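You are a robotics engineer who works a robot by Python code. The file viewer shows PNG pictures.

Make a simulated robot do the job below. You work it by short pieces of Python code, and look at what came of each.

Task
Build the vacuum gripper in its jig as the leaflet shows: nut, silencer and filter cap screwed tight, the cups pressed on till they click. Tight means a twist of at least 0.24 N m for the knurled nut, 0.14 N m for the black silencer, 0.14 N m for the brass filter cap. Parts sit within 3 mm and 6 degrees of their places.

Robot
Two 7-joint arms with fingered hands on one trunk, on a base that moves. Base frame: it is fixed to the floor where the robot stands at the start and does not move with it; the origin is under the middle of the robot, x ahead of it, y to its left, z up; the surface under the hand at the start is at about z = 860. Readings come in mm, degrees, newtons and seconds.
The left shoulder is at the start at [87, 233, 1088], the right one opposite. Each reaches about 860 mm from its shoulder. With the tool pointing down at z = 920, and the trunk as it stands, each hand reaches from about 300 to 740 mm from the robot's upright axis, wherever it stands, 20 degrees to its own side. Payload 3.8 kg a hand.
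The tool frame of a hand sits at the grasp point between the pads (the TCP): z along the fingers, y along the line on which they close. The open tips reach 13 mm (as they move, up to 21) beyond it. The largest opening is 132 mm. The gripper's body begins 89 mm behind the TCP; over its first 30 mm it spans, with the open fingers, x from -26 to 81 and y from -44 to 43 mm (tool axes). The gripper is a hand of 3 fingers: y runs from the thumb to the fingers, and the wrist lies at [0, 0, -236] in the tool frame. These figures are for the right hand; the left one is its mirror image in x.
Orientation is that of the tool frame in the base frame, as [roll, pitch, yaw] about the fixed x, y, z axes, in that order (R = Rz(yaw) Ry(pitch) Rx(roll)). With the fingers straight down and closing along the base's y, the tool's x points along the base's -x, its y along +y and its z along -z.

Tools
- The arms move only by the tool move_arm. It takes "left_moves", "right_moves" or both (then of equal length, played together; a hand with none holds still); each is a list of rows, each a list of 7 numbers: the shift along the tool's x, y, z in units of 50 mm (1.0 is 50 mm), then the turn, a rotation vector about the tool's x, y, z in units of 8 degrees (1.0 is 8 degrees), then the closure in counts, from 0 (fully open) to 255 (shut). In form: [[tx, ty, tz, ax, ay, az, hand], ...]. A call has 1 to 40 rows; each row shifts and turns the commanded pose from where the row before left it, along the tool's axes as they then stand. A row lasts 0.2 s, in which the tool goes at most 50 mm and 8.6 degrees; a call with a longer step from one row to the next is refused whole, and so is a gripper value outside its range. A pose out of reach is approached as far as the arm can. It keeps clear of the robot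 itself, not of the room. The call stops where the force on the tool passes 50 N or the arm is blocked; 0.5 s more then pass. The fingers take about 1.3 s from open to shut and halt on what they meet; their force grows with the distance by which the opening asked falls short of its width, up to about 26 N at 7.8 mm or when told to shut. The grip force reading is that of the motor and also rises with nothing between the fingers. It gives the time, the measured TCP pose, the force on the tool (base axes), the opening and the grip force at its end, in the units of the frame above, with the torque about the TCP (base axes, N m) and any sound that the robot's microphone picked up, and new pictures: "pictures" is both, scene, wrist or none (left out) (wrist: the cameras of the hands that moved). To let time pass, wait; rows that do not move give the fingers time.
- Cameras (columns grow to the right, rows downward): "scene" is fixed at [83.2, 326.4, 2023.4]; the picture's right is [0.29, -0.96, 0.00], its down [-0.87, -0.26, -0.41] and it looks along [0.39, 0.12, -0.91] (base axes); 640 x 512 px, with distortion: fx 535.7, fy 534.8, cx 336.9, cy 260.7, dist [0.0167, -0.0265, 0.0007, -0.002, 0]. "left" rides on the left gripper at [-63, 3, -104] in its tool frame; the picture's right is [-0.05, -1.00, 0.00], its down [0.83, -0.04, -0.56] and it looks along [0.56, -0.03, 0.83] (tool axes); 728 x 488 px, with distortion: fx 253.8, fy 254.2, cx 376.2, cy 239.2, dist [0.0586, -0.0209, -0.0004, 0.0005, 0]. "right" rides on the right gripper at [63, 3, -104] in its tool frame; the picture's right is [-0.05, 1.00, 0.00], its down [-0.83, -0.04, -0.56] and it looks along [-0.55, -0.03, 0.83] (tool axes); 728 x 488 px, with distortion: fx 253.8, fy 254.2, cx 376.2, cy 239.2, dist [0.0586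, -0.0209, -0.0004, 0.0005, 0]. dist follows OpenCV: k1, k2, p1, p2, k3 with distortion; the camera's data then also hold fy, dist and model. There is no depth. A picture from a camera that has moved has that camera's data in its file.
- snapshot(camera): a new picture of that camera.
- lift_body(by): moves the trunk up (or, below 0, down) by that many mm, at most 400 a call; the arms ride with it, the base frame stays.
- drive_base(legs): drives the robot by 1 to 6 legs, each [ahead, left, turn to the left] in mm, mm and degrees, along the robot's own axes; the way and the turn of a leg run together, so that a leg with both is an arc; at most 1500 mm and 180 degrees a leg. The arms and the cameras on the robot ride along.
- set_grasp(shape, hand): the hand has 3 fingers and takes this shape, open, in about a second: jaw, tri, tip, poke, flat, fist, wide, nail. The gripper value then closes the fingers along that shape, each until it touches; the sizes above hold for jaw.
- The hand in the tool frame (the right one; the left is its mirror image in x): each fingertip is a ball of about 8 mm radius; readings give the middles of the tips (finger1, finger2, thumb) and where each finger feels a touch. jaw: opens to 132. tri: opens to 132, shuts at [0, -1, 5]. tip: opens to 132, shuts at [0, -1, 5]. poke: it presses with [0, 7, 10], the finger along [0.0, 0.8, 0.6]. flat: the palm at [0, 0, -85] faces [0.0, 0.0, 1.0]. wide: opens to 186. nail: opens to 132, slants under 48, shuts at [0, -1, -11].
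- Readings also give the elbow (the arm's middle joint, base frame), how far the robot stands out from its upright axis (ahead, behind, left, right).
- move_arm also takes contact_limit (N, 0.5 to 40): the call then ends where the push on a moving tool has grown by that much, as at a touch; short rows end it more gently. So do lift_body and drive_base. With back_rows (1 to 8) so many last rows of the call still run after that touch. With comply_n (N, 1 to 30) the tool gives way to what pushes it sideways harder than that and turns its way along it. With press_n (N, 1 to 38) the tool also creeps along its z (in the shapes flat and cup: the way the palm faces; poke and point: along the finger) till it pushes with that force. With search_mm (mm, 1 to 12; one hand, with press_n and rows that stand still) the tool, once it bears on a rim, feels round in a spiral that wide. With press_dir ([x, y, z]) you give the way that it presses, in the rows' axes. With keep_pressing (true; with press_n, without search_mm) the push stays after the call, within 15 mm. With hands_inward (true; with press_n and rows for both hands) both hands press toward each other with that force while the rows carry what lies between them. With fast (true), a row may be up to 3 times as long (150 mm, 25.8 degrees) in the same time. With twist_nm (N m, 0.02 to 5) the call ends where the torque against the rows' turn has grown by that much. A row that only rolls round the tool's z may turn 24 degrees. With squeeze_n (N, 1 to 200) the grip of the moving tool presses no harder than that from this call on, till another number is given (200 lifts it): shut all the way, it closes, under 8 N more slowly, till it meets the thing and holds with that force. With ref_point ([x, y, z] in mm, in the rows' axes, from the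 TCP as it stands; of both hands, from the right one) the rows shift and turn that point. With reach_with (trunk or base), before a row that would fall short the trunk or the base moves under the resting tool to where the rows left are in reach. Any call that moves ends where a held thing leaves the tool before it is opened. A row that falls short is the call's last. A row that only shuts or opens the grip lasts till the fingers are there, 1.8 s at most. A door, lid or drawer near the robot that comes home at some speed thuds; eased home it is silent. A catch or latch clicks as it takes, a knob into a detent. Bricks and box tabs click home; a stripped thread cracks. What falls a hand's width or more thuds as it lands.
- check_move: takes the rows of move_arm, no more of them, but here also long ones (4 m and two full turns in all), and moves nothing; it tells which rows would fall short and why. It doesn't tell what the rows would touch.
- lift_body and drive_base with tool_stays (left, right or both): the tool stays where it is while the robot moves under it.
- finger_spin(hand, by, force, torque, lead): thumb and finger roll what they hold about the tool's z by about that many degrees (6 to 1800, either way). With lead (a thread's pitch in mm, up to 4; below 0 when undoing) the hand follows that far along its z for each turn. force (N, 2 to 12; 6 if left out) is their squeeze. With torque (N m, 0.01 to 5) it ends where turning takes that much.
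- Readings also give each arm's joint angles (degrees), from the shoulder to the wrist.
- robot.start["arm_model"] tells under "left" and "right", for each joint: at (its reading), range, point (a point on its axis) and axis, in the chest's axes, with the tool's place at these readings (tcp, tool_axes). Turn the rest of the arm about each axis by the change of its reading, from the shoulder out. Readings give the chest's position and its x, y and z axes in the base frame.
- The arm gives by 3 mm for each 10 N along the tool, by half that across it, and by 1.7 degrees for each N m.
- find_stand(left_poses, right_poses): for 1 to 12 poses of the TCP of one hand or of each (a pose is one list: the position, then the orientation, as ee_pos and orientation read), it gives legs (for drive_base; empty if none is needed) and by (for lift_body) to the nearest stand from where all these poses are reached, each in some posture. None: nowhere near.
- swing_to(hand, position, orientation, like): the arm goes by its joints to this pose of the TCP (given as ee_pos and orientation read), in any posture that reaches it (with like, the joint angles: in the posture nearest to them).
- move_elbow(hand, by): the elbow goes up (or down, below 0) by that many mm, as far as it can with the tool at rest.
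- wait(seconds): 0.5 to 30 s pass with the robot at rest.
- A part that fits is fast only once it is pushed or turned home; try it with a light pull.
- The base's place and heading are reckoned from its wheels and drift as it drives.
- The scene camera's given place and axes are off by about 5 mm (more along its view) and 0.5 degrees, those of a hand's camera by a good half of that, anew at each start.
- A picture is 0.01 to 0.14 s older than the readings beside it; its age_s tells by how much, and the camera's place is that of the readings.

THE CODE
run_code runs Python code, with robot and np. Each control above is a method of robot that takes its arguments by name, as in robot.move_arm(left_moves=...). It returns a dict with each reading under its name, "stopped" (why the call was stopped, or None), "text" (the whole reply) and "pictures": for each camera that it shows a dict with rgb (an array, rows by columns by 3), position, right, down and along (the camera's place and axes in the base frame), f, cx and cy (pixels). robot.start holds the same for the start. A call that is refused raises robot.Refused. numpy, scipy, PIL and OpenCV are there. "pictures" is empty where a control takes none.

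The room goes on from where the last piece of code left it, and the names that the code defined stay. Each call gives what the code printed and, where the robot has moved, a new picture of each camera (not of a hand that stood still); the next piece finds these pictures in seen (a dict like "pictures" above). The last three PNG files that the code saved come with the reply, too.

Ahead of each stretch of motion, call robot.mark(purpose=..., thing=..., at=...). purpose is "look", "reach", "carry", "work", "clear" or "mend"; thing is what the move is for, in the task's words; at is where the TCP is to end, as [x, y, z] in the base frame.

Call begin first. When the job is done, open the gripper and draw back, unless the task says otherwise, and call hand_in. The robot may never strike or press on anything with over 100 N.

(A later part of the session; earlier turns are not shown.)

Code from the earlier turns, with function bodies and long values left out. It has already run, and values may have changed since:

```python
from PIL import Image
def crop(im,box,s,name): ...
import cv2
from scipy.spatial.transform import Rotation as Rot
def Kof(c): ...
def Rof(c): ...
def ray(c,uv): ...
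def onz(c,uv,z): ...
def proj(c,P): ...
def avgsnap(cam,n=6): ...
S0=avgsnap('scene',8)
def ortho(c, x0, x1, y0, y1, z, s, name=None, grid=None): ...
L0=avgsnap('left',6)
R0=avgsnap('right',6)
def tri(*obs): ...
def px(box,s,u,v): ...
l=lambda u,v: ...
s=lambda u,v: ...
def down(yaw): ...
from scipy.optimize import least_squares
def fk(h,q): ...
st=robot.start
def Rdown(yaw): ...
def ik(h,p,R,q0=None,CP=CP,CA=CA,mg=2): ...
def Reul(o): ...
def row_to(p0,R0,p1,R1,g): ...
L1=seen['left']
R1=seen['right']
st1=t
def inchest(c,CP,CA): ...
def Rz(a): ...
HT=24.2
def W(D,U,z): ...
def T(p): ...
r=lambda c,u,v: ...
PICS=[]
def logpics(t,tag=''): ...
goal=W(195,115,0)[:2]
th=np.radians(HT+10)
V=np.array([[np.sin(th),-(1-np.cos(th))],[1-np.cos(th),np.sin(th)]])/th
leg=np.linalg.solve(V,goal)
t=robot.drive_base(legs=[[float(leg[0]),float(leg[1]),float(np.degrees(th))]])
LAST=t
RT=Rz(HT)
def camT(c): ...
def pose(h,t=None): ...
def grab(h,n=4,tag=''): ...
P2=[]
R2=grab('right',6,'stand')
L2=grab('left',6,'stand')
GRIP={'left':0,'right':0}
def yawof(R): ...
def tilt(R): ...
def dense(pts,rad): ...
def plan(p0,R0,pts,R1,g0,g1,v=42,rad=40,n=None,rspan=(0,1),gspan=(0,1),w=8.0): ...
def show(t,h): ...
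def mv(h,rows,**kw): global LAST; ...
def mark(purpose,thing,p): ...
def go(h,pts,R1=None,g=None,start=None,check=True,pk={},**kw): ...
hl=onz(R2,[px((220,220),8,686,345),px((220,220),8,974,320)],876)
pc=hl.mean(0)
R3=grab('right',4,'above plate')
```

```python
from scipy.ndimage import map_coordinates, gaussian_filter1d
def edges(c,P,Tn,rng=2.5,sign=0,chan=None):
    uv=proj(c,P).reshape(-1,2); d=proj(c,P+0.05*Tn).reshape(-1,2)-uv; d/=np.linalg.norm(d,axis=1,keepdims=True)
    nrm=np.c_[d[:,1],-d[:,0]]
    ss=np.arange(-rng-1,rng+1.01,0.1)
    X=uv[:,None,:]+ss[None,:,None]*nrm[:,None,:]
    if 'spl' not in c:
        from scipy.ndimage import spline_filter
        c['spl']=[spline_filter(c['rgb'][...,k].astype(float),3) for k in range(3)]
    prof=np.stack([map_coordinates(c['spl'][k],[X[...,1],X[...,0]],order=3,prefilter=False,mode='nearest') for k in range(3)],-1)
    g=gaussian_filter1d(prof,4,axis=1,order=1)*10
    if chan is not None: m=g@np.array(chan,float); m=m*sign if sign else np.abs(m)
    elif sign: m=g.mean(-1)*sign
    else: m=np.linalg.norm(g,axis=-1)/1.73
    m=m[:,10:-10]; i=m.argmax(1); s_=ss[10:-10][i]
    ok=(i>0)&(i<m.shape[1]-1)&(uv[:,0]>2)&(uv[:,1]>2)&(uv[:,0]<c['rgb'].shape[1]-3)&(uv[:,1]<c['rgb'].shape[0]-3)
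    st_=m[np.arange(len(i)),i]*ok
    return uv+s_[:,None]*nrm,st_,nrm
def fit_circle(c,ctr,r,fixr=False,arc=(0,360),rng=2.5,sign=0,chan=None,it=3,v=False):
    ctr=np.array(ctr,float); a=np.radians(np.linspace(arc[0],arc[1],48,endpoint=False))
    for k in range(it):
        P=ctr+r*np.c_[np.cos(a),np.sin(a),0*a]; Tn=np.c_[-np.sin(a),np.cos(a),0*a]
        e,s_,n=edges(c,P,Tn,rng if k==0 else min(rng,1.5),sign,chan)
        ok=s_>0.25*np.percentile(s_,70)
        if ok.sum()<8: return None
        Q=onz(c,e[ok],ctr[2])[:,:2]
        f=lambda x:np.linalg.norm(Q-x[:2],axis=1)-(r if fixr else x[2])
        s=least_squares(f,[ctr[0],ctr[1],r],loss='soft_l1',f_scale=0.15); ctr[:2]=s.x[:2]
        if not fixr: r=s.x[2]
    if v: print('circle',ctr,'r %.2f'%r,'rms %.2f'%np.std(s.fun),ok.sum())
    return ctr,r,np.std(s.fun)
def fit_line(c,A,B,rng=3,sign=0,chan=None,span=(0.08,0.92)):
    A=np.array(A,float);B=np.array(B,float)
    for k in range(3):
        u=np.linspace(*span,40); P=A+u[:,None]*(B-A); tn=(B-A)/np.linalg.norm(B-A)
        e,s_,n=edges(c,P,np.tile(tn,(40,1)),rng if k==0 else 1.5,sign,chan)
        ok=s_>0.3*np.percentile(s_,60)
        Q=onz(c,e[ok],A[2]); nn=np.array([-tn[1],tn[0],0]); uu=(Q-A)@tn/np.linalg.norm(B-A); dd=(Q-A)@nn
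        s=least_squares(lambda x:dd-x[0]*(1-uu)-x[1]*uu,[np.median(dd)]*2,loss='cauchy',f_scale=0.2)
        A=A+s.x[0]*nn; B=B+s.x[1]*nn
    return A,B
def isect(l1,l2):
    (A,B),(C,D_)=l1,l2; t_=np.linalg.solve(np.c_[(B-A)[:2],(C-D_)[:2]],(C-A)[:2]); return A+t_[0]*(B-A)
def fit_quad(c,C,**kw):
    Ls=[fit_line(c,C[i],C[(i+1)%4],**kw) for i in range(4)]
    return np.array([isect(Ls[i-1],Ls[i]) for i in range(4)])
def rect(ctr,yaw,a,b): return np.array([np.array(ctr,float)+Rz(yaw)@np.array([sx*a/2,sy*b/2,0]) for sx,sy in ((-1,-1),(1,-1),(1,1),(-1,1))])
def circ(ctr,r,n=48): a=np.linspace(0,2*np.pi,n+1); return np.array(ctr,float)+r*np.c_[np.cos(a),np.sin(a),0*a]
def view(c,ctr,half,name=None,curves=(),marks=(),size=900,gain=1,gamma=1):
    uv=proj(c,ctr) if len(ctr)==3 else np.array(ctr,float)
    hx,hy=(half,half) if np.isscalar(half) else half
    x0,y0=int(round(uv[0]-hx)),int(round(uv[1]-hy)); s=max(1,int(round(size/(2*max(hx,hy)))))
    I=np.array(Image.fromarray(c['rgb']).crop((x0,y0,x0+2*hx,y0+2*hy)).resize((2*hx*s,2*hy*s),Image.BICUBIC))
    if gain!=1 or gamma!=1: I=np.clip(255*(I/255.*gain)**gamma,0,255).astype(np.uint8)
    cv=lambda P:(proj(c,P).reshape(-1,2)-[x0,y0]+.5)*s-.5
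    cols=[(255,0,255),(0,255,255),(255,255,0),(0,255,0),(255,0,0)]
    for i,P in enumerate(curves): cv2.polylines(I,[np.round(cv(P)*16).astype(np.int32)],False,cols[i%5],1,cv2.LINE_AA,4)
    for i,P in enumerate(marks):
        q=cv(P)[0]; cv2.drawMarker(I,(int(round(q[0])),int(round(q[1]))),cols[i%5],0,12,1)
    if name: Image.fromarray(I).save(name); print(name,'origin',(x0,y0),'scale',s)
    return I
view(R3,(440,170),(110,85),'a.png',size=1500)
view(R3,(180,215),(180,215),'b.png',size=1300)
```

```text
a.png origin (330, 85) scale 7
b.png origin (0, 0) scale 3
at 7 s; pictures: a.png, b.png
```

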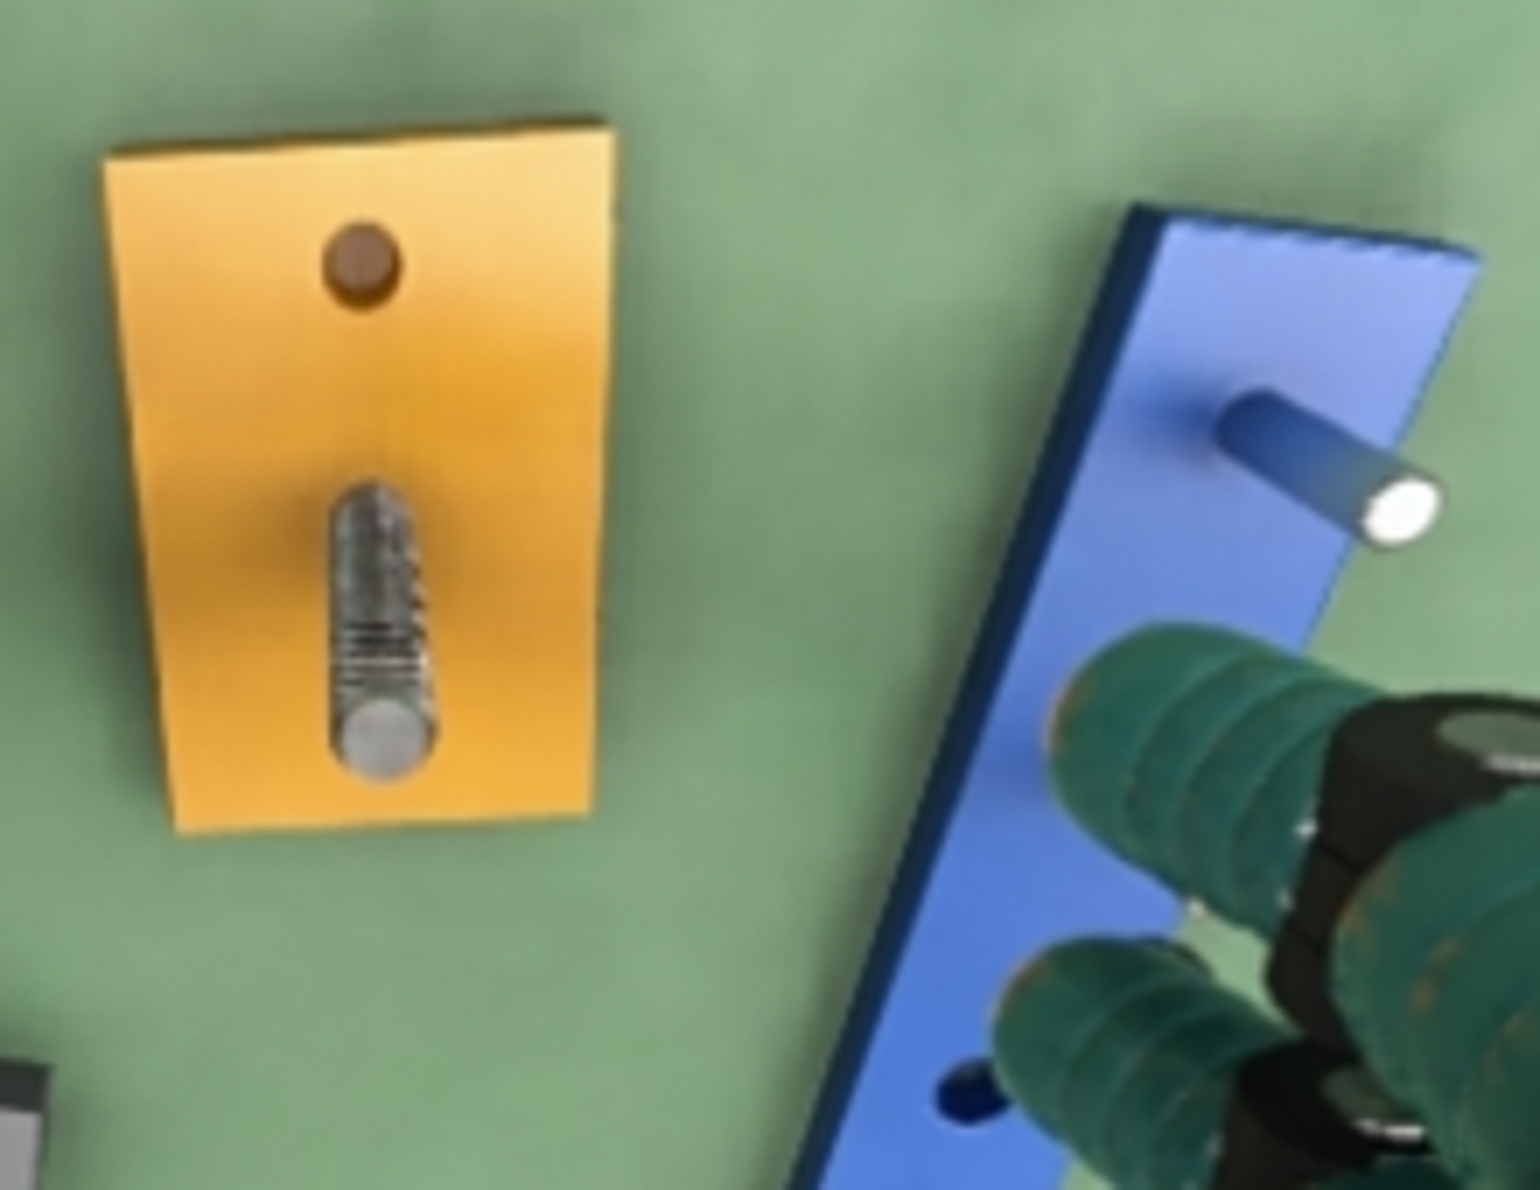

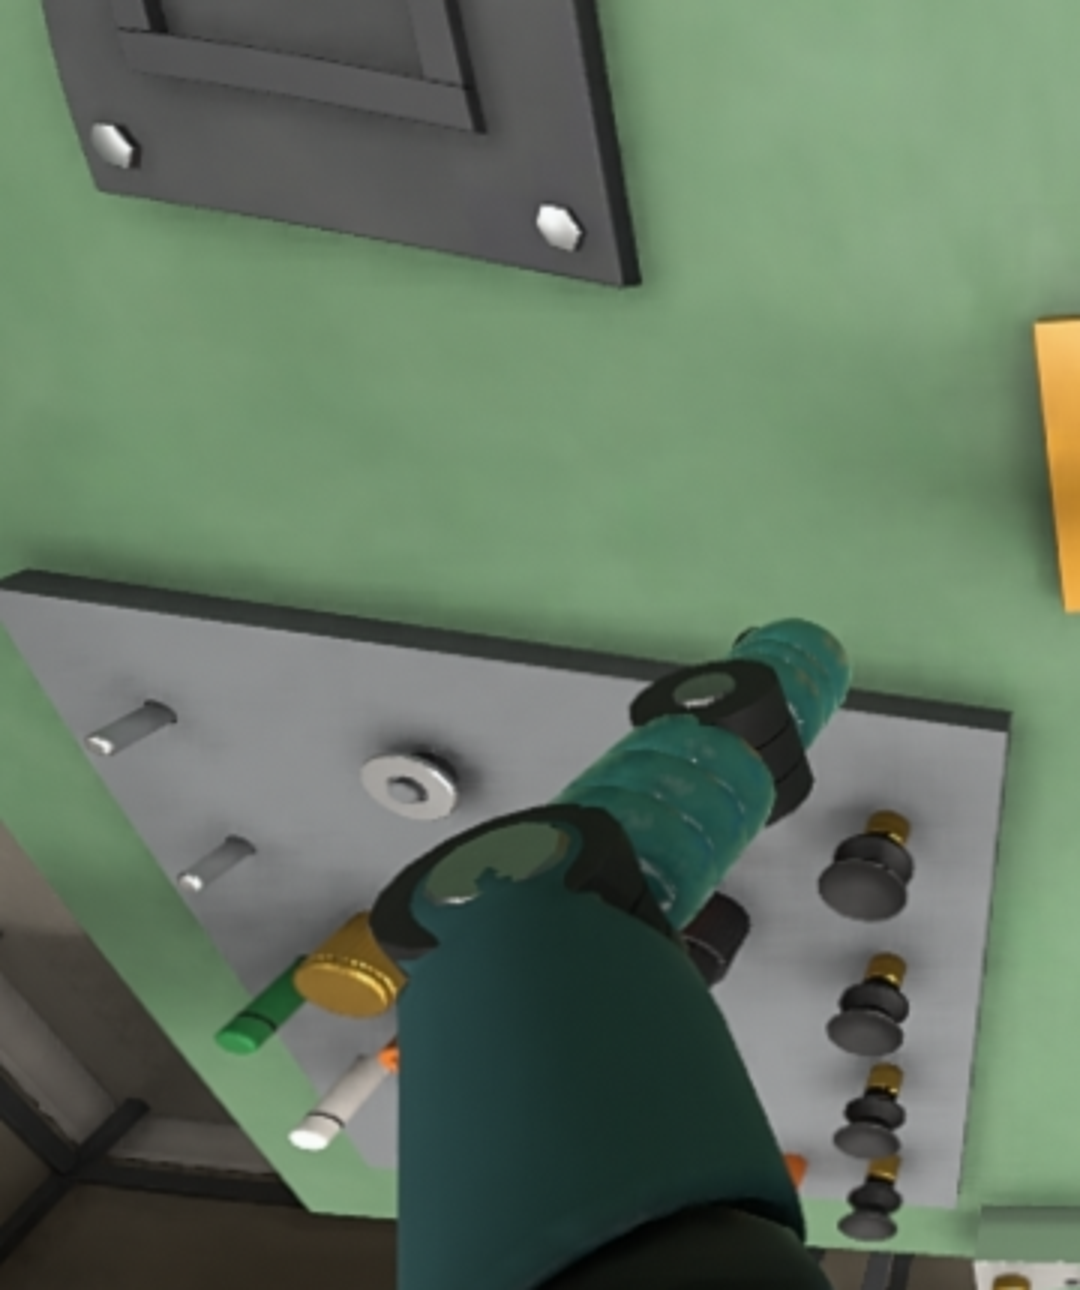

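```python
def preT(c,tag):
    d=camT(c); d['p']=RT.T@c['ee']; d['R']=RT.T@Reul(c['eo']); d['tag']=tag; d['grp']='pre'; return d
R0t,L0t,R1t,L1t=preT(R0,'R0'),preT(L0,'L0'),preT(R1,'R1'),preT(L1,'L1')
OBS=[]
def ob(c,name,uv,sg=0.6): 
    global OBS
    OBS=[o for o in OBS if not(o[0] is c and o[1]==name)]; OBS.append((c,name,np.array(uv,float),sg))
def obc(c,name,uv,z,r,sg=0.25,**kw):
    f=fit_circle(c,onz(c,[uv],z),r,**kw)
    if f is None: print('fail',name); return
    q=proj(c,f[0]); print(c['tag'],name,f[0],'r %.2f rms %.2f'%f[1:],'shift',q-uv); ob(c,name,q,sg)
def obq(c,names,uvs,z,sg=0.25,**kw):
    C=fit_quad(c,onz(c,uvs,z),**kw); print(c['tag'],names,C[:,:2].tolist().__repr__()[:0],np.linalg.norm(C-np.roll(C,1,0),axis=1),np.abs(proj(c,C)-uvs).max())
    for n,P in zip(names,C):
        if n: ob(c,n,proj(c,P),sg)
a=lambda u,v:px((330,85),7,u,v); b=lambda u,v:px((0,0),3,u,v)
obq(R3,['pNL','pFL','pFR','pNR'],[a(104,162),a(618,128),a(593,812),a(177,832)],876,chan=(1,0,-0.3))
obc(R3,'hL',a(362,267),876,4.2); obc(R3,'stud',a(383,738),945,4,sg=0.5); obc(R3,'b1',a(1402,511),903,2.5)
obc(R3,'washer',b(409,787),880,14); obc(R3,'cap',b(347,984),897,15,sg=.7); obc(R3,'c1',b(863,890),918,13,sg=.6); obc(R3,'c2',b(865,1033),918,13,sg=.6)
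for n,q in dict(sNR=b(113,145),sFR=b(558,227),tFL=b(1008,731),tFR=b(957,1207),pin1=b(101,745),pin2=b(190,882),green=b(237,1044),white=b(309,1140),c3=b(867,1142),c4=b(867,1226),barNL=a(1168,220),barFL=a(1483,260),b3=(463,298.5),b4=(451,327)).items(): ob(R3,n,q)
a=lambda u,v:px((220,220),8,u,v); b=lambda u,v:px((325,45),7,u,v)
obq(R2,['pNL','pFL','pFR','pNR'],[a(1012,195),a(1060,421),a(662,459),a(588,233)],876,chan=(1,0,-0.3))
obc(R2,'hL',a(974,320),876,4.2);obc(R2,'hR',a(686,345),876,4.2); obc(R2,'stud',a(760,585),945,4,sg=.4); obc(R2,'b1',a(931,825),903,2.5,sg=.4);obc(R2,'b2',a(721,816),903,2.5,sg=.4)
obc(R2,'barhole',a(515,673),872,5.5); obc(R2,'washer',(168.5,67.5),880,14)
for n,q in dict(sNR=b(217,194),sFR=b(178,870),sNL=b(1078,310),sFL=b(883,951),tFL=a(298,146),barNL=a(1046,636),barFL=a(1044,750)).items(): ob(R2,n,q,0.4)
view(R2,(135,130),(135,130),'a.png',size=1350)
view(R1t,(520,255),(208,165),'b.png',size=1600)
view(L1t,(470,90),(258,90),'c.png',size=1600)
```

```text
above plate ['pNL', 'pFL', 'pFR', 'pNR']  [78.23 54.38 78.46 54.72] 0.5216842228825271
above plate hL [811.06 149.56 876.  ] r 4.41 rms 0.06 shift [-0.08 -0.1 ]
above plate stud [817.   124.39 945.  ] r 3.94 rms 0.33 shift [0.55 0.32]
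above plate b1 [918.62 148.43 903.  ] r 3.21 rms 0.12 shift [-0.1   0.06]
above plate washer [587.32 -24.98 880.  ] r 14.07 rms 0.52 shift [-0.13  0.43]
above plate cap [ 547.4  -118.46  897.  ] r 16.12 rms 0.60 shift [-1.96  2.37]
above plate c1 [748.76  -8.43 918.  ] r 13.78 rms 0.45 shift [-0.17  0.31]
above plate c2 [748.67 -82.92 918.  ] r 13.94 rms 0.25 shift [0.02 0.02]
stand ['pNL', 'pFL', 'pFR', 'pNR']  [79.36 55.43 79.64 55.57] 0.48035574456201857
stand hL [807.84 146.1  876.  ] r 3.91 rms 0.15 shift [-0.08  0.01]
stand hR [820.03  91.78 876.  ] r 3.83 rms 0.12 shift [0.   0.05]
stand stud [810.97 119.56 945.  ] r 4.16 rms 0.27 shift [-0.    0.21]
stand b1 [921.2 145.  903. ] r 3.24 rms 0.40 shift [0.03 0.03]
stand b2 [922.55 101.63 903.  ] r 3.08 rms 0.29 shift [ 0.   -0.04]
stand barhole [919.53  50.75 872.  ] r 5.49 rms 0.17 shift [-0.1   0.04]
stand washer [588.91 -26.98 880.  ] r 13.75 rms 0.16 shift [-1.12  0.34]
a.png origin (0, 0) scale 5
b.png origin (312, 90) scale 4
c.png origin (212, 0) scale 3
at 7 s; pictures: a.png, b.png, c.png
```

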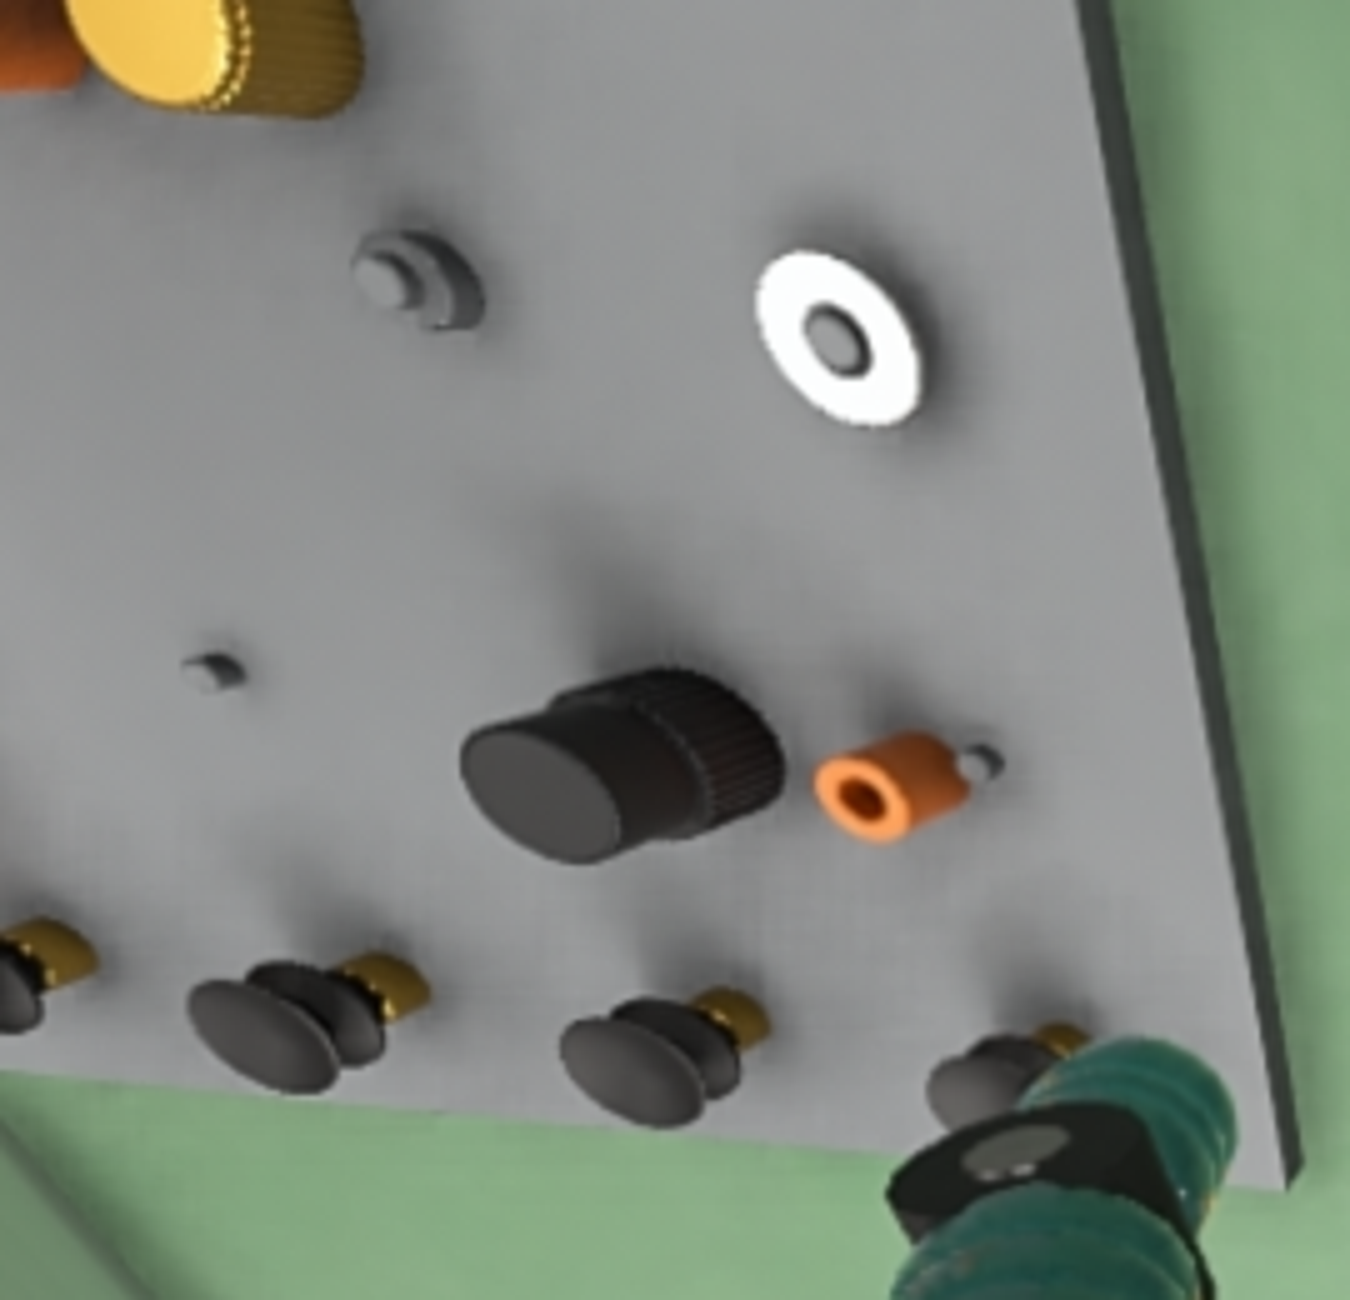

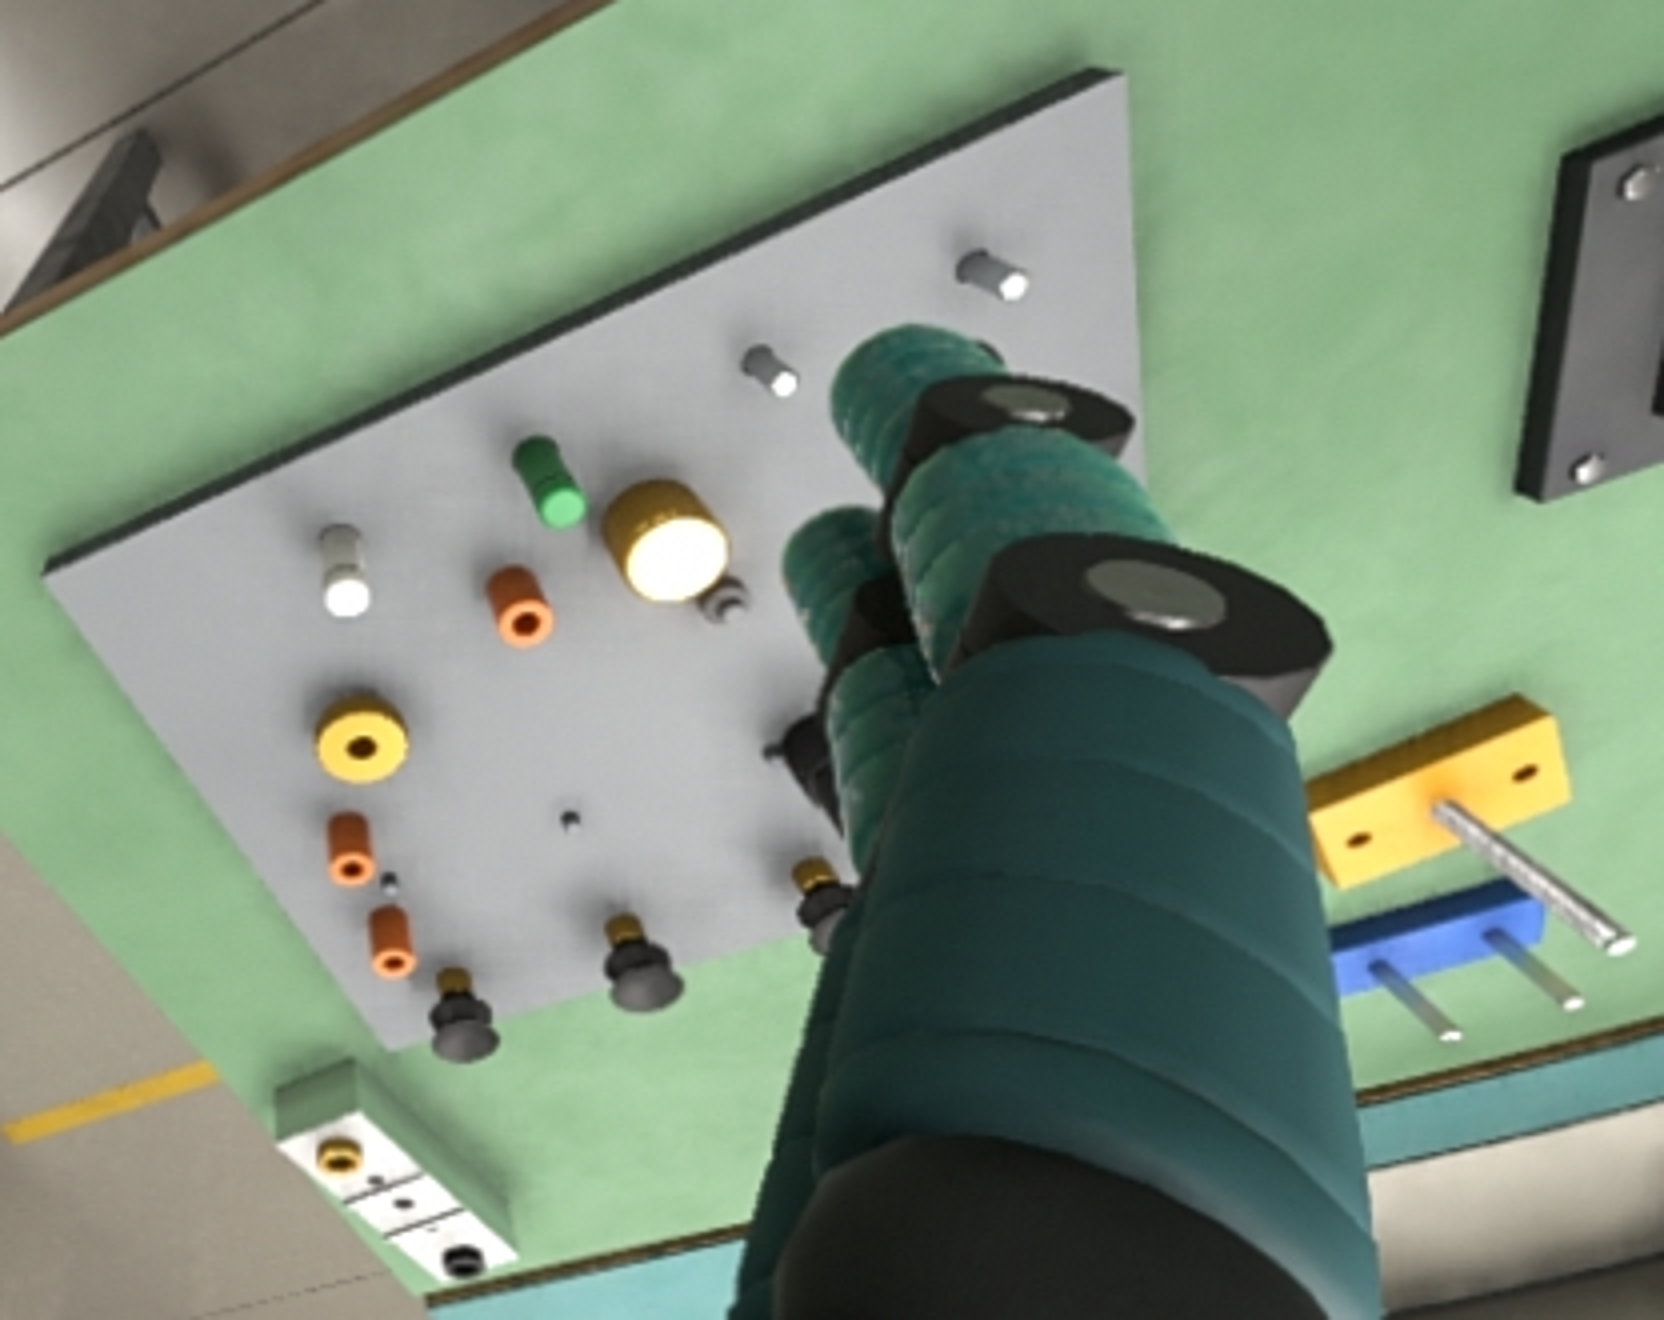

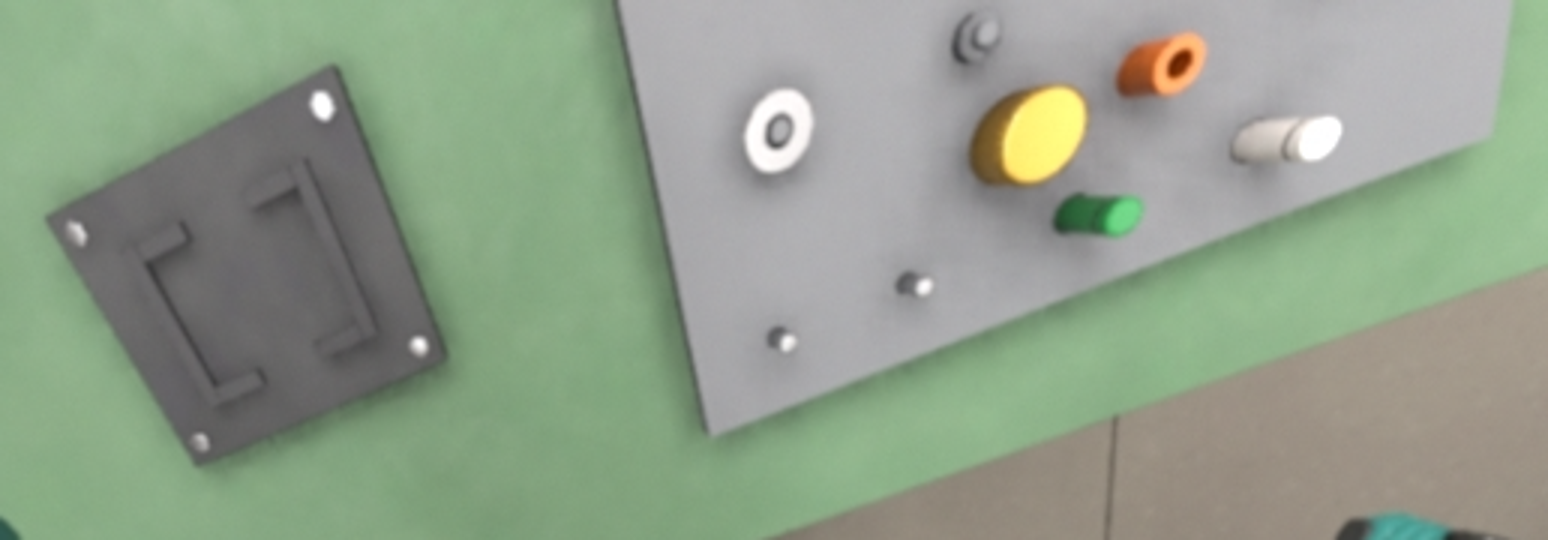

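```python
a=lambda u,v:px((0,0),5,u,v)
for n,q in dict(sil=a(541,793),sl1=a(862,798),c2=a(632,1072),c3=a(263,1036),peg=a(379,280),peg2=a(203,675),peg1=a(975,765)).items(): ob(R2,n,q)
a=lambda u,v:px((312,90),4,u,v)
for n,q in dict(tNL=a(1127,75),tNR=a(46,576),pin1=a(1013,285),pin2=a(785,382),green=a(562,508),white=a(347,596),cap=a(677,560),sl2=a(525,623),nut=a(362,746),sl3=a(352,869),sl4=a(394,962),c4=a(466,1042),c3=a(646,989),peg2=a(572,826),tFR=a(388,1052),hR=a(1359,839),hL=a(1525,772),stud=a(1621,943),b1=a(1573,1002),b2=a(1451,1036),sNR=a(1640,184),sFR=a(1588,469),pNL=a(1554,714),pFL=a(1571,800),pFR=a(1341,889),portB=a(340,1160),portK=a(464,1266),bodyC=a(404,1203),boNR=a(278,1142),boNL=a(358,1111),boFL=a(518,1256),peg=a(730,606)).items(): ob(R1t,n,q)
a=lambda u,v:px((290,100),3.4,u,v)
for n,q in dict(pin1=a(1160,305),green=a(633,541),white=a(391,628),sl2=a(582,646),tNL=a(1298,67),tNR=a(68,582),nut=a(403,754),hR=a(1412,831),barhole=a(1271,967),c4=a(503,1022),c3=a(688,984),boNR=a(311,1089),sl3=a(391,868),sl4=a(432,950),tFR=a(424,1009),pFR=a(1388,872),pNR=a(1366,815),b2=a(1480,1013)).items(): ob(R0t,n,q)
a=lambda u,v:px((170,0),2.8,u,v)
for n,q in dict(pin1=a(916,357),pin2=a(1079,293),green=a(1323,215),white=a(1543,133),sl2=a(1394,40),tNL=a(821,457),cap=a(1233,119),washer=a(915,114),sNR=a(493,360),sFR=a(377,86),sFL=a(94,234),sNL=a(249,466)).items(): ob(L0t,n,q)
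a=lambda u,v:px((212,0),3,u,v)
for n,q in dict(pin1=a(786,341),pin2=a(922,285),green=a(1123,215),white=a(1320,138),sl2=a(1181,63),tNL=a(711,436),tNR=a(1492,135),cap=a(1044,133),washer=a(779,130),sNR=a(419,346),sFR=a(322,105),sFL=a(76,233),sNL=a(200,442),peg=a(987,33)).items(): ob(L1t,n,q)
a=lambda u,v:px((320,140),5,u,v)
S0t=camT(S0); S0t['cam']='scene'; S0t['tag']='S0'; S0t['grp']='pre'
for n,q in dict(pin1=a(629,999),pin2=a(765,985),green=a(932,955),white=a(1091,935),sl2=a(954,862),tNL=a(552,1099),tFR=a(1110,403),nut=a(1087,783),barhole=a(329,243),c4=a(1053,455),c3=a(888,473),c2=a(724,491),cap=a(846,882),washer=a(616,831),sNR=a(234,923),boNR=a(1253,334),boNL=a(1160,356),boFL=a(1023,75),boFR=a(1114,57),portB=a(1195,299),portK=a(1089,92),bodyC=a(1136,201),sl1=a(615,647),sl3=a(1122,671),sl4=a(1100,552),sil=a(723,619),stud=a(235,369),hL=a(173,453),b1=a(148,233),b2=a(233,221),b3=a(439,192),b4=a(524,181),barFL=a(102,250),barNL=a(113,307)).items(): ob(S0t,n,q,0.5)
view(L2,(600,140),(128,140),'a.png',size=1300)
view(L2,(310,162),36,'b.png')
```

```text
a.png origin (472, 0) scale 5
b.png origin (274, 126) scale 12
at 7 s; pictures: a.png, b.png
```

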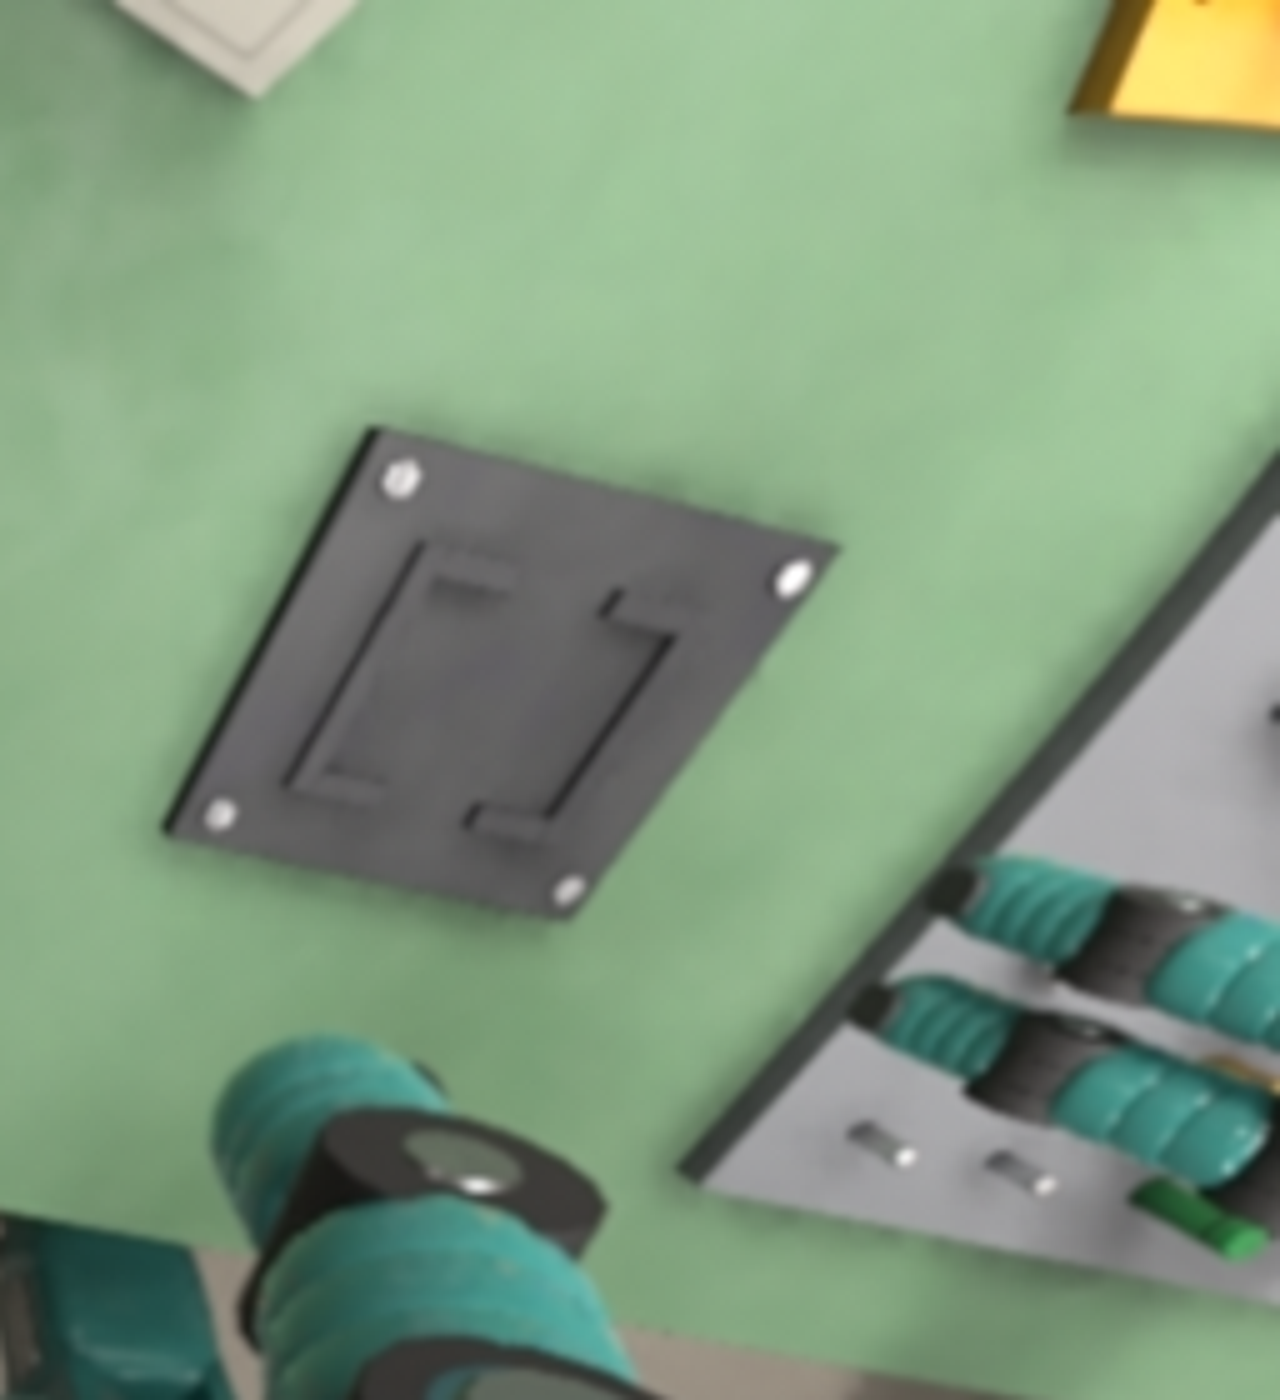

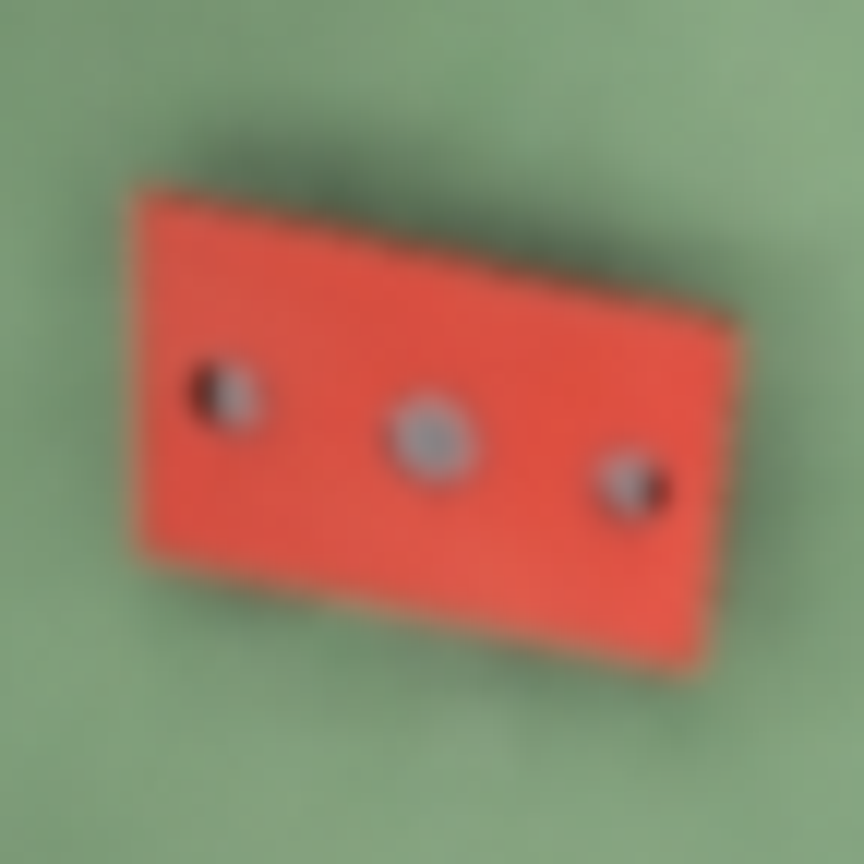

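```python
a=lambda u,v:px((472,0),5,u,v)
for n,q in dict(sFL=a(402,479),sFR=a(794,578),sNL=a(221,815),sNR=a(570,890),tNL=a(702,1187),pin1=a(906,1156),pin2=a(1045,1184),green=a(1247,1242),pNL=a(1111,112)).items(): ob(L2,n,q)
a=lambda u,v:px((274,126),12,u,v)
for n,q in dict(gC=a(433,440),gL=a(226,396),gR=a(633,487)).items(): ob(L2,n,q)
a=lambda u,v:px((125,355),14,u,v)
for n,q in dict(gC=a(449,370),gL=a(263,390),gR=a(637,347)).items(): ob(S0t,n,q)
def pj(c,R,o,P):
    Q=(P-o)@R; x=Q[:,0]/Q[:,2]; y=Q[:,1]/Q[:,2]; k1,k2,p1,p2,k3=c['dist']; r2=x*x+y*y; f=1+k1*r2+k2*r2*r2+k3*r2**3
    return np.c_[c['f']*(x*f+2*p1*x*y+p2*(r2+2*x*x))+c['cx'],c['fy']*(y*f+p1*(r2+2*y*y)+2*p2*x*y)+c['cy']]
MNT={'right':np.zeros(6),'left':np.zeros(6),'scene':np.zeros(6)}; PT={}; PRE=np.zeros(3)
def raw(c): return c.get('raw') or c
def cpose(c,m,n,pre):
    if 'R0_' not in c: c['R0_']=Rof(c); c['o0_']=np.array(c['position'])
    R=c['R0_']; o=c['o0_']+R@m[:3]+n[:3]; R=Rot.from_rotvec(np.radians(n[3:])).as_matrix()@R@Rot.from_rotvec(np.radians(m[3:])).as_matrix()
    if c.get('grp')=='pre' and c['cam']!='scene':
        Z=Rz(pre[2]); c0=np.array([600,100,0.]); o=Z@(o-c0)+c0+[pre[0],pre[1],0]; R=Z@R
    return R,o
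def fixed(c,noise=True):
    R,o=cpose(c,MNT[c['cam']],c.get('n',np.zeros(6)) if noise else np.zeros(6),PRE)
    d={k:v for k,v in c.items() if k not in('R0_','o0_')}; d['position']=o; d['right'],d['down'],d['along']=R.T; d['src']=c; return d
EXTRA=[]
def BA(sp=0.5,sa=0.12,v=True):
    global PRE
    from scipy.sparse import lil_matrix
    cams=[]; 
    for o in OBS:
        if not any(o[0] is c for c in cams): cams.append(o[0])
    names=sorted({o[1] for o in OBS if sum(p[1]==o[1] for p in OBS)>1})
    for n in names:
        if n not in PT: PT[n]=tri(*[(fixed(o[0]),o[2]) for o in OBS if o[1]==n])[0]
    ix={n:i for i,n in enumerate(names)}; hs=['right','left','scene']
    G=[]
    for c in cams:
        oo=[o for o in OBS if o[0] is c and o[1] in ix]; G.append((np.array([ix[o[1]] for o in oo],int),np.array([o[2] for o in oo]).reshape(-1,2),np.array([o[3] for o in oo])))
    x0=np.r_[np.concatenate([MNT[h] for h in hs]),PRE,np.concatenate([c.get('n',np.zeros(6)) for c in cams]),np.concatenate([PT[n] for n in names])]
    nc=len(cams); sm=np.array([[3,3,3,.35,.35,.35]]*2+[[8,8,8,.6,.6,.6]]).ravel()
    def f(x,parts=False):
        M=x[:18].reshape(3,6); pre=x[18:21]; N=x[21:21+6*nc].reshape(nc,6); P=x[21+6*nc:].reshape(-1,3); out=[]
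        for c,n,(i,uv,sg) in zip(cams,N,G):
            R,o=cpose(c,M[hs.index(c['cam'])],n,pre); e=(pj(c,R,o,P[i])-uv)
            if parts: out.append(e); continue
            e=e/sg[:,None]; k=np.linalg.norm(e,axis=1,keepdims=True); out.append((e/(1+(k/2.5)**2)**.25).ravel())
        if parts: return out
        D={n:P[ix[n]] for n in names}
        return np.concatenate(out+[x[:18]/sm,pre/[8,8,1],(N/np.array([sp]*3+[sa]*3)).ravel()]+[np.atleast_1d(g(D)) for g in EXTRA])
    s=least_squares(f,x0,method='lm'); x=s.x
    C=np.sqrt(np.diag(np.linalg.inv(s.jac.T@s.jac)))
    for i,h in enumerate(hs): MNT[h]=x[6*i:6*i+6]; print(h,MNT[h],'+-',C[6*i:6*i+6])
    PRE=x[18:21]; print('pre',PRE,'cost',2*s.cost,'dof',len(s.fun)-len(x))
    E=f(x,True)
    for j,c in enumerate(cams):
        c['n']=x[21+6*j:27+6*j]; e=np.linalg.norm(E[j],axis=1)
        if v and len(e): print(c['cam'],c['tag'],'n',c['n'],'rms %.2f'%np.sqrt((e**2).mean()),[(names[G[j][0][k]],round(e[k],1)) for k in np.where(e>1.2)[0]])
    for n in names:
        k=21+6*nc+3*ix[n]; PT[n]=x[k:k+3]; SG[n]=C[k:k+3]
SG={}
def pp(*ns):
    for n in ns or sorted(SG): print(n.ljust(8),PT[n],'+-',SG[n])
EXTRA=[lambda D:(np.array([D[k][2] for k in('sFR','sNL','sFL')])-D['sNR'][2])/0.2, lambda D:(np.array([D[k][2] for k in('pFR','pNL','pFL','hL','hR')])-D['pNR'][2])/0.1, lambda D:(np.array([D[k][2] for k in('tFR','tNR','tFL')])-D['tNL'][2])/0.3]
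BA(); pp()
```

```text
right [ 0.96  3.45 -0.48  0.3  -0.04 -0.09] +- [0.91 1.43 1.79 0.1  0.13 0.17]
left [-2.96 -1.24  4.45 -0.31 -0.08  0.3 ] +- [1.98 1.93 2.02 0.18 0.15 0.18]
scene [ -2.96  -4.11 -13.36   0.32  -0.05  -0.58] +- [4.14 4.6  4.01 0.23 0.21 0.23]
pre [-3.96 -0.93  0.08] cost 94.9259238888791 dof 211
right above plate n [ 0.07 -0.06  0.23 -0.14 -0.11 -0.  ] rms 0.27 []
right stand n [ 0.03  0.01  0.09 -0.01 -0.03  0.03] rms 0.22 []
right R1 n [-0.46  0.07 -0.28  0.02  0.28 -0.  ] rms 0.39 []
right R0 n [ 0.42 -0.09  0.02  0.01 -0.04 -0.02] rms 0.62 [('pNR', np.float64(1.8))]
left L0 n [ 0.42  0.28  0.62 -0.05 -0.07  0.07] rms 0.54 [('white', np.float64(1.4))]
left L1 n [-0.39 -0.26 -0.74  0.04  0.11 -0.04] rms 0.47 []
scene S0 n [-0.01  0.01  0.05 -0.01 -0.01  0.02] rms 0.28 []
left stand n [-0.08  0.04  0.    0.01  0.01 -0.06] rms 0.21 []
b1       [919.68 146.61 906.01] +- [1.38 1.09 2.61]
b2       [921.77 103.26 905.67] +- [1.62 1.15 2.59]
b3       [928.31  -2.74 900.66] +- [1.93 2.13 3.34]
b4       [928.69 -45.6  903.94] +- [1.77 2.08 3.05]
barFL    [936.32 167.24 870.61] +- [2.14 1.21 3.47]
barNL    [900.88 165.54 869.58] +- [1.66 1.12 3.23]
barhole  [924.16  50.84 870.27] +- [1.62 1.15 2.7 ]
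boFL     [ 974.58 -321.29  885.93] +- [3.36 2.4  3.37]
boNL     [ 801.34 -343.21  888.15] +- [2.93 2.35 3.49]
boNR     [ 808.98 -392.86  886.73] +- [2.82 2.39 3.03]
bodyC    [ 890.99 -356.72  887.77] +- [3.19 2.47 3.44]
c2       [ 745.82 -106.96  905.67] +- [1.05 1.32 2.61]
c3       [ 746.21 -187.95  905.66] +- [1.23 1.33 2.53]
c4       [ 745.74 -268.09  905.7 ] +- [1.55 1.61 2.56]
cap      [ 549.55 -120.49  899.38] +- [1.1  1.21 2.53]
gC       [499.55 620.18 869.33] +- [2.34 2.41 4.39]
gL       [499.72 648.35 870.16] +- [2.42 2.54 4.45]
gR       [499.38 591.7  870.04] +- [2.27 2.29 4.31]
green    [ 509.58 -147.1   907.81] +- [1.21 1.3  2.49]
hL       [812.73 146.7  872.62] +- [0.91 0.86 2.56]
hR       [825.24  91.53 872.62] +- [1.03 0.89 2.56]
nut      [ 585.92 -244.92  887.99] +- [2.11 1.67 3.11]
pFL      [837.32 164.68 872.62] +- [1.   0.93 2.56]
pFR      [855.22  86.17 872.63] +- [1.01 0.92 2.56]
pNL      [782.79 152.28 872.62] +- [0.84 0.82 2.56]
pNR      [800.47  73.76 872.62] +- [0.84 0.82 2.56]
peg      [ 589.66 -107.4   883.93] +- [1.   1.19 2.66]
peg2     [ 671.24 -188.11  878.33] +- [1.27 1.52 2.7 ]
pin1     [509.81 -15.57 891.31] +- [1.01 1.06 2.5 ]
pin2     [509.63 -76.14 891.52] +- [1.1  1.18 2.54]
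portB    [ 828.11 -366.38  893.52] +- [3.04 2.48 3.45]
portK    [ 954.9  -348.1   893.89] +- [3.34 2.48 3.36]
sFL      [670.2  280.4  870.97] +- [1.03 1.11 2.53]
sFR      [669.76 151.39 870.98] +- [0.76 0.79 2.53]
sNL      [571.08 280.71 870.99] +- [1.1  1.16 2.53]
sNR      [571.24 151.47 870.97] +- [0.86 0.89 2.53]
sil      [674.5  -88.19 916.41] +- [1.25 2.03 3.24]
sl1      [676.09 -42.13 893.9 ] +- [1.42 2.1  3.86]
sl2      [ 553.09 -171.17  896.79] +- [1.22 1.3  2.55]
sl3      [ 635.62 -272.42  896.18] +- [2.2  1.75 2.98]
sl4      [ 696.64 -280.08  895.8 ] +- [2.27 1.75 2.91]
stud     [819.23 119.21 939.74] +- [0.91 0.86 2.45]
tFL      [786.59  24.33 872.54] +- [0.94 0.93 2.56]
tFR      [ 786.74 -318.48  872.53] +- [1.79 1.83 2.56]
tNL      [474.58  24.13 872.58] +- [1.08 1.16 2.55]
tNR      [ 474.23 -317.58  872.59] +- [1.75 1.9  2.56]
washer   [590.25 -25.9  883.45] +- [0.79 0.91 2.52]
white    [ 509.34 -217.87  907.5 ] +- [1.39 1.5  2.52]
at 7 s; pictures: none, as the robot has not moved
```

```python
def sph(c,X,r,n=60):
    d=X-c['position']; L=np.linalg.norm(d); d=d/L; e1=np.cross(d,[0,0,1.]); e1/=np.linalg.norm(e1); e2=np.cross(d,e1)
    a=np.linspace(0,2*np.pi,n+1); rr=r*np.sqrt(1-(r/L)**2); return X-d*r*r/L+rr*(np.outer(np.cos(a),e1)+np.outer(np.sin(a),e2))
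NOM={}
def updnom():
    for h in('left','right'):
        cs=[c for c in P2+[R0t,L0t,R1t,L1t] if c['cam']==h]
        o=np.array([c['R'].T@(c['position']-c['p']) for c in cs]); Rm=Rot.from_matrix([c['R'].T@Rof(c) for c in cs])
        NOM[h]=(o.mean(0),Rm.mean().as_matrix()); print(h,len(cs),o.mean(0),o.std(0),np.degrees((Rm.mean().inv()*Rm).as_rotvec()).std(0))
updnom()
def toolcam(c):
    # camera in the tool frame, with the calibrated mount
    o,R=NOM[c['cam']]; m=MNT[c['cam']]; d={k:v for k,v in c.items() if k not in('R0_','o0_')}
    d['position']=o+R@m[:3]; d['right'],d['down'],d['along']=(R@Rot.from_rotvec(np.radians(m[3:])).as_matrix()).T; return d
tc=toolcam(R3); print(tc['position'])
tips=np.array([[12.2,55.2,5.2],[-12.2,55.2,5.2],[0,-57.5,4.3]])
view(tc,(380,215),(170,60),'a.png',curves=[sph(tc,x,8) for x in tips],size=1700)
tc=toolcam(R2); tips=np.array([[12.2,74.1,5.3],[-12.2,74.1,5.3],[0,-74.5,4.]])
view(tc,(380,215),(200,60),'b.png',curves=[sph(tc,x,8) for x in tips],size=1700)
tc=toolcam(L2)
view(tc,(370,215),(200,60),'c.png',curves=[sph(tc,x,8) for x in tips],size=1700)
```

```text
left 3 [ -62.42    3.18 -104.52] [0.72 0.41 0.42] [0.04 0.1  0.03]
right 4 [  63.34    3.89 -104.66] [1.32 0.63 0.36] [0.07 0.1  0.08]
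[  60.69    4.71 -106.98]
a.png origin (210, 155) scale 5
b.png origin (180, 155) scale 4
c.png origin (170, 155) scale 4
at 7 s; pictures: a.png, b.png, c.png
```

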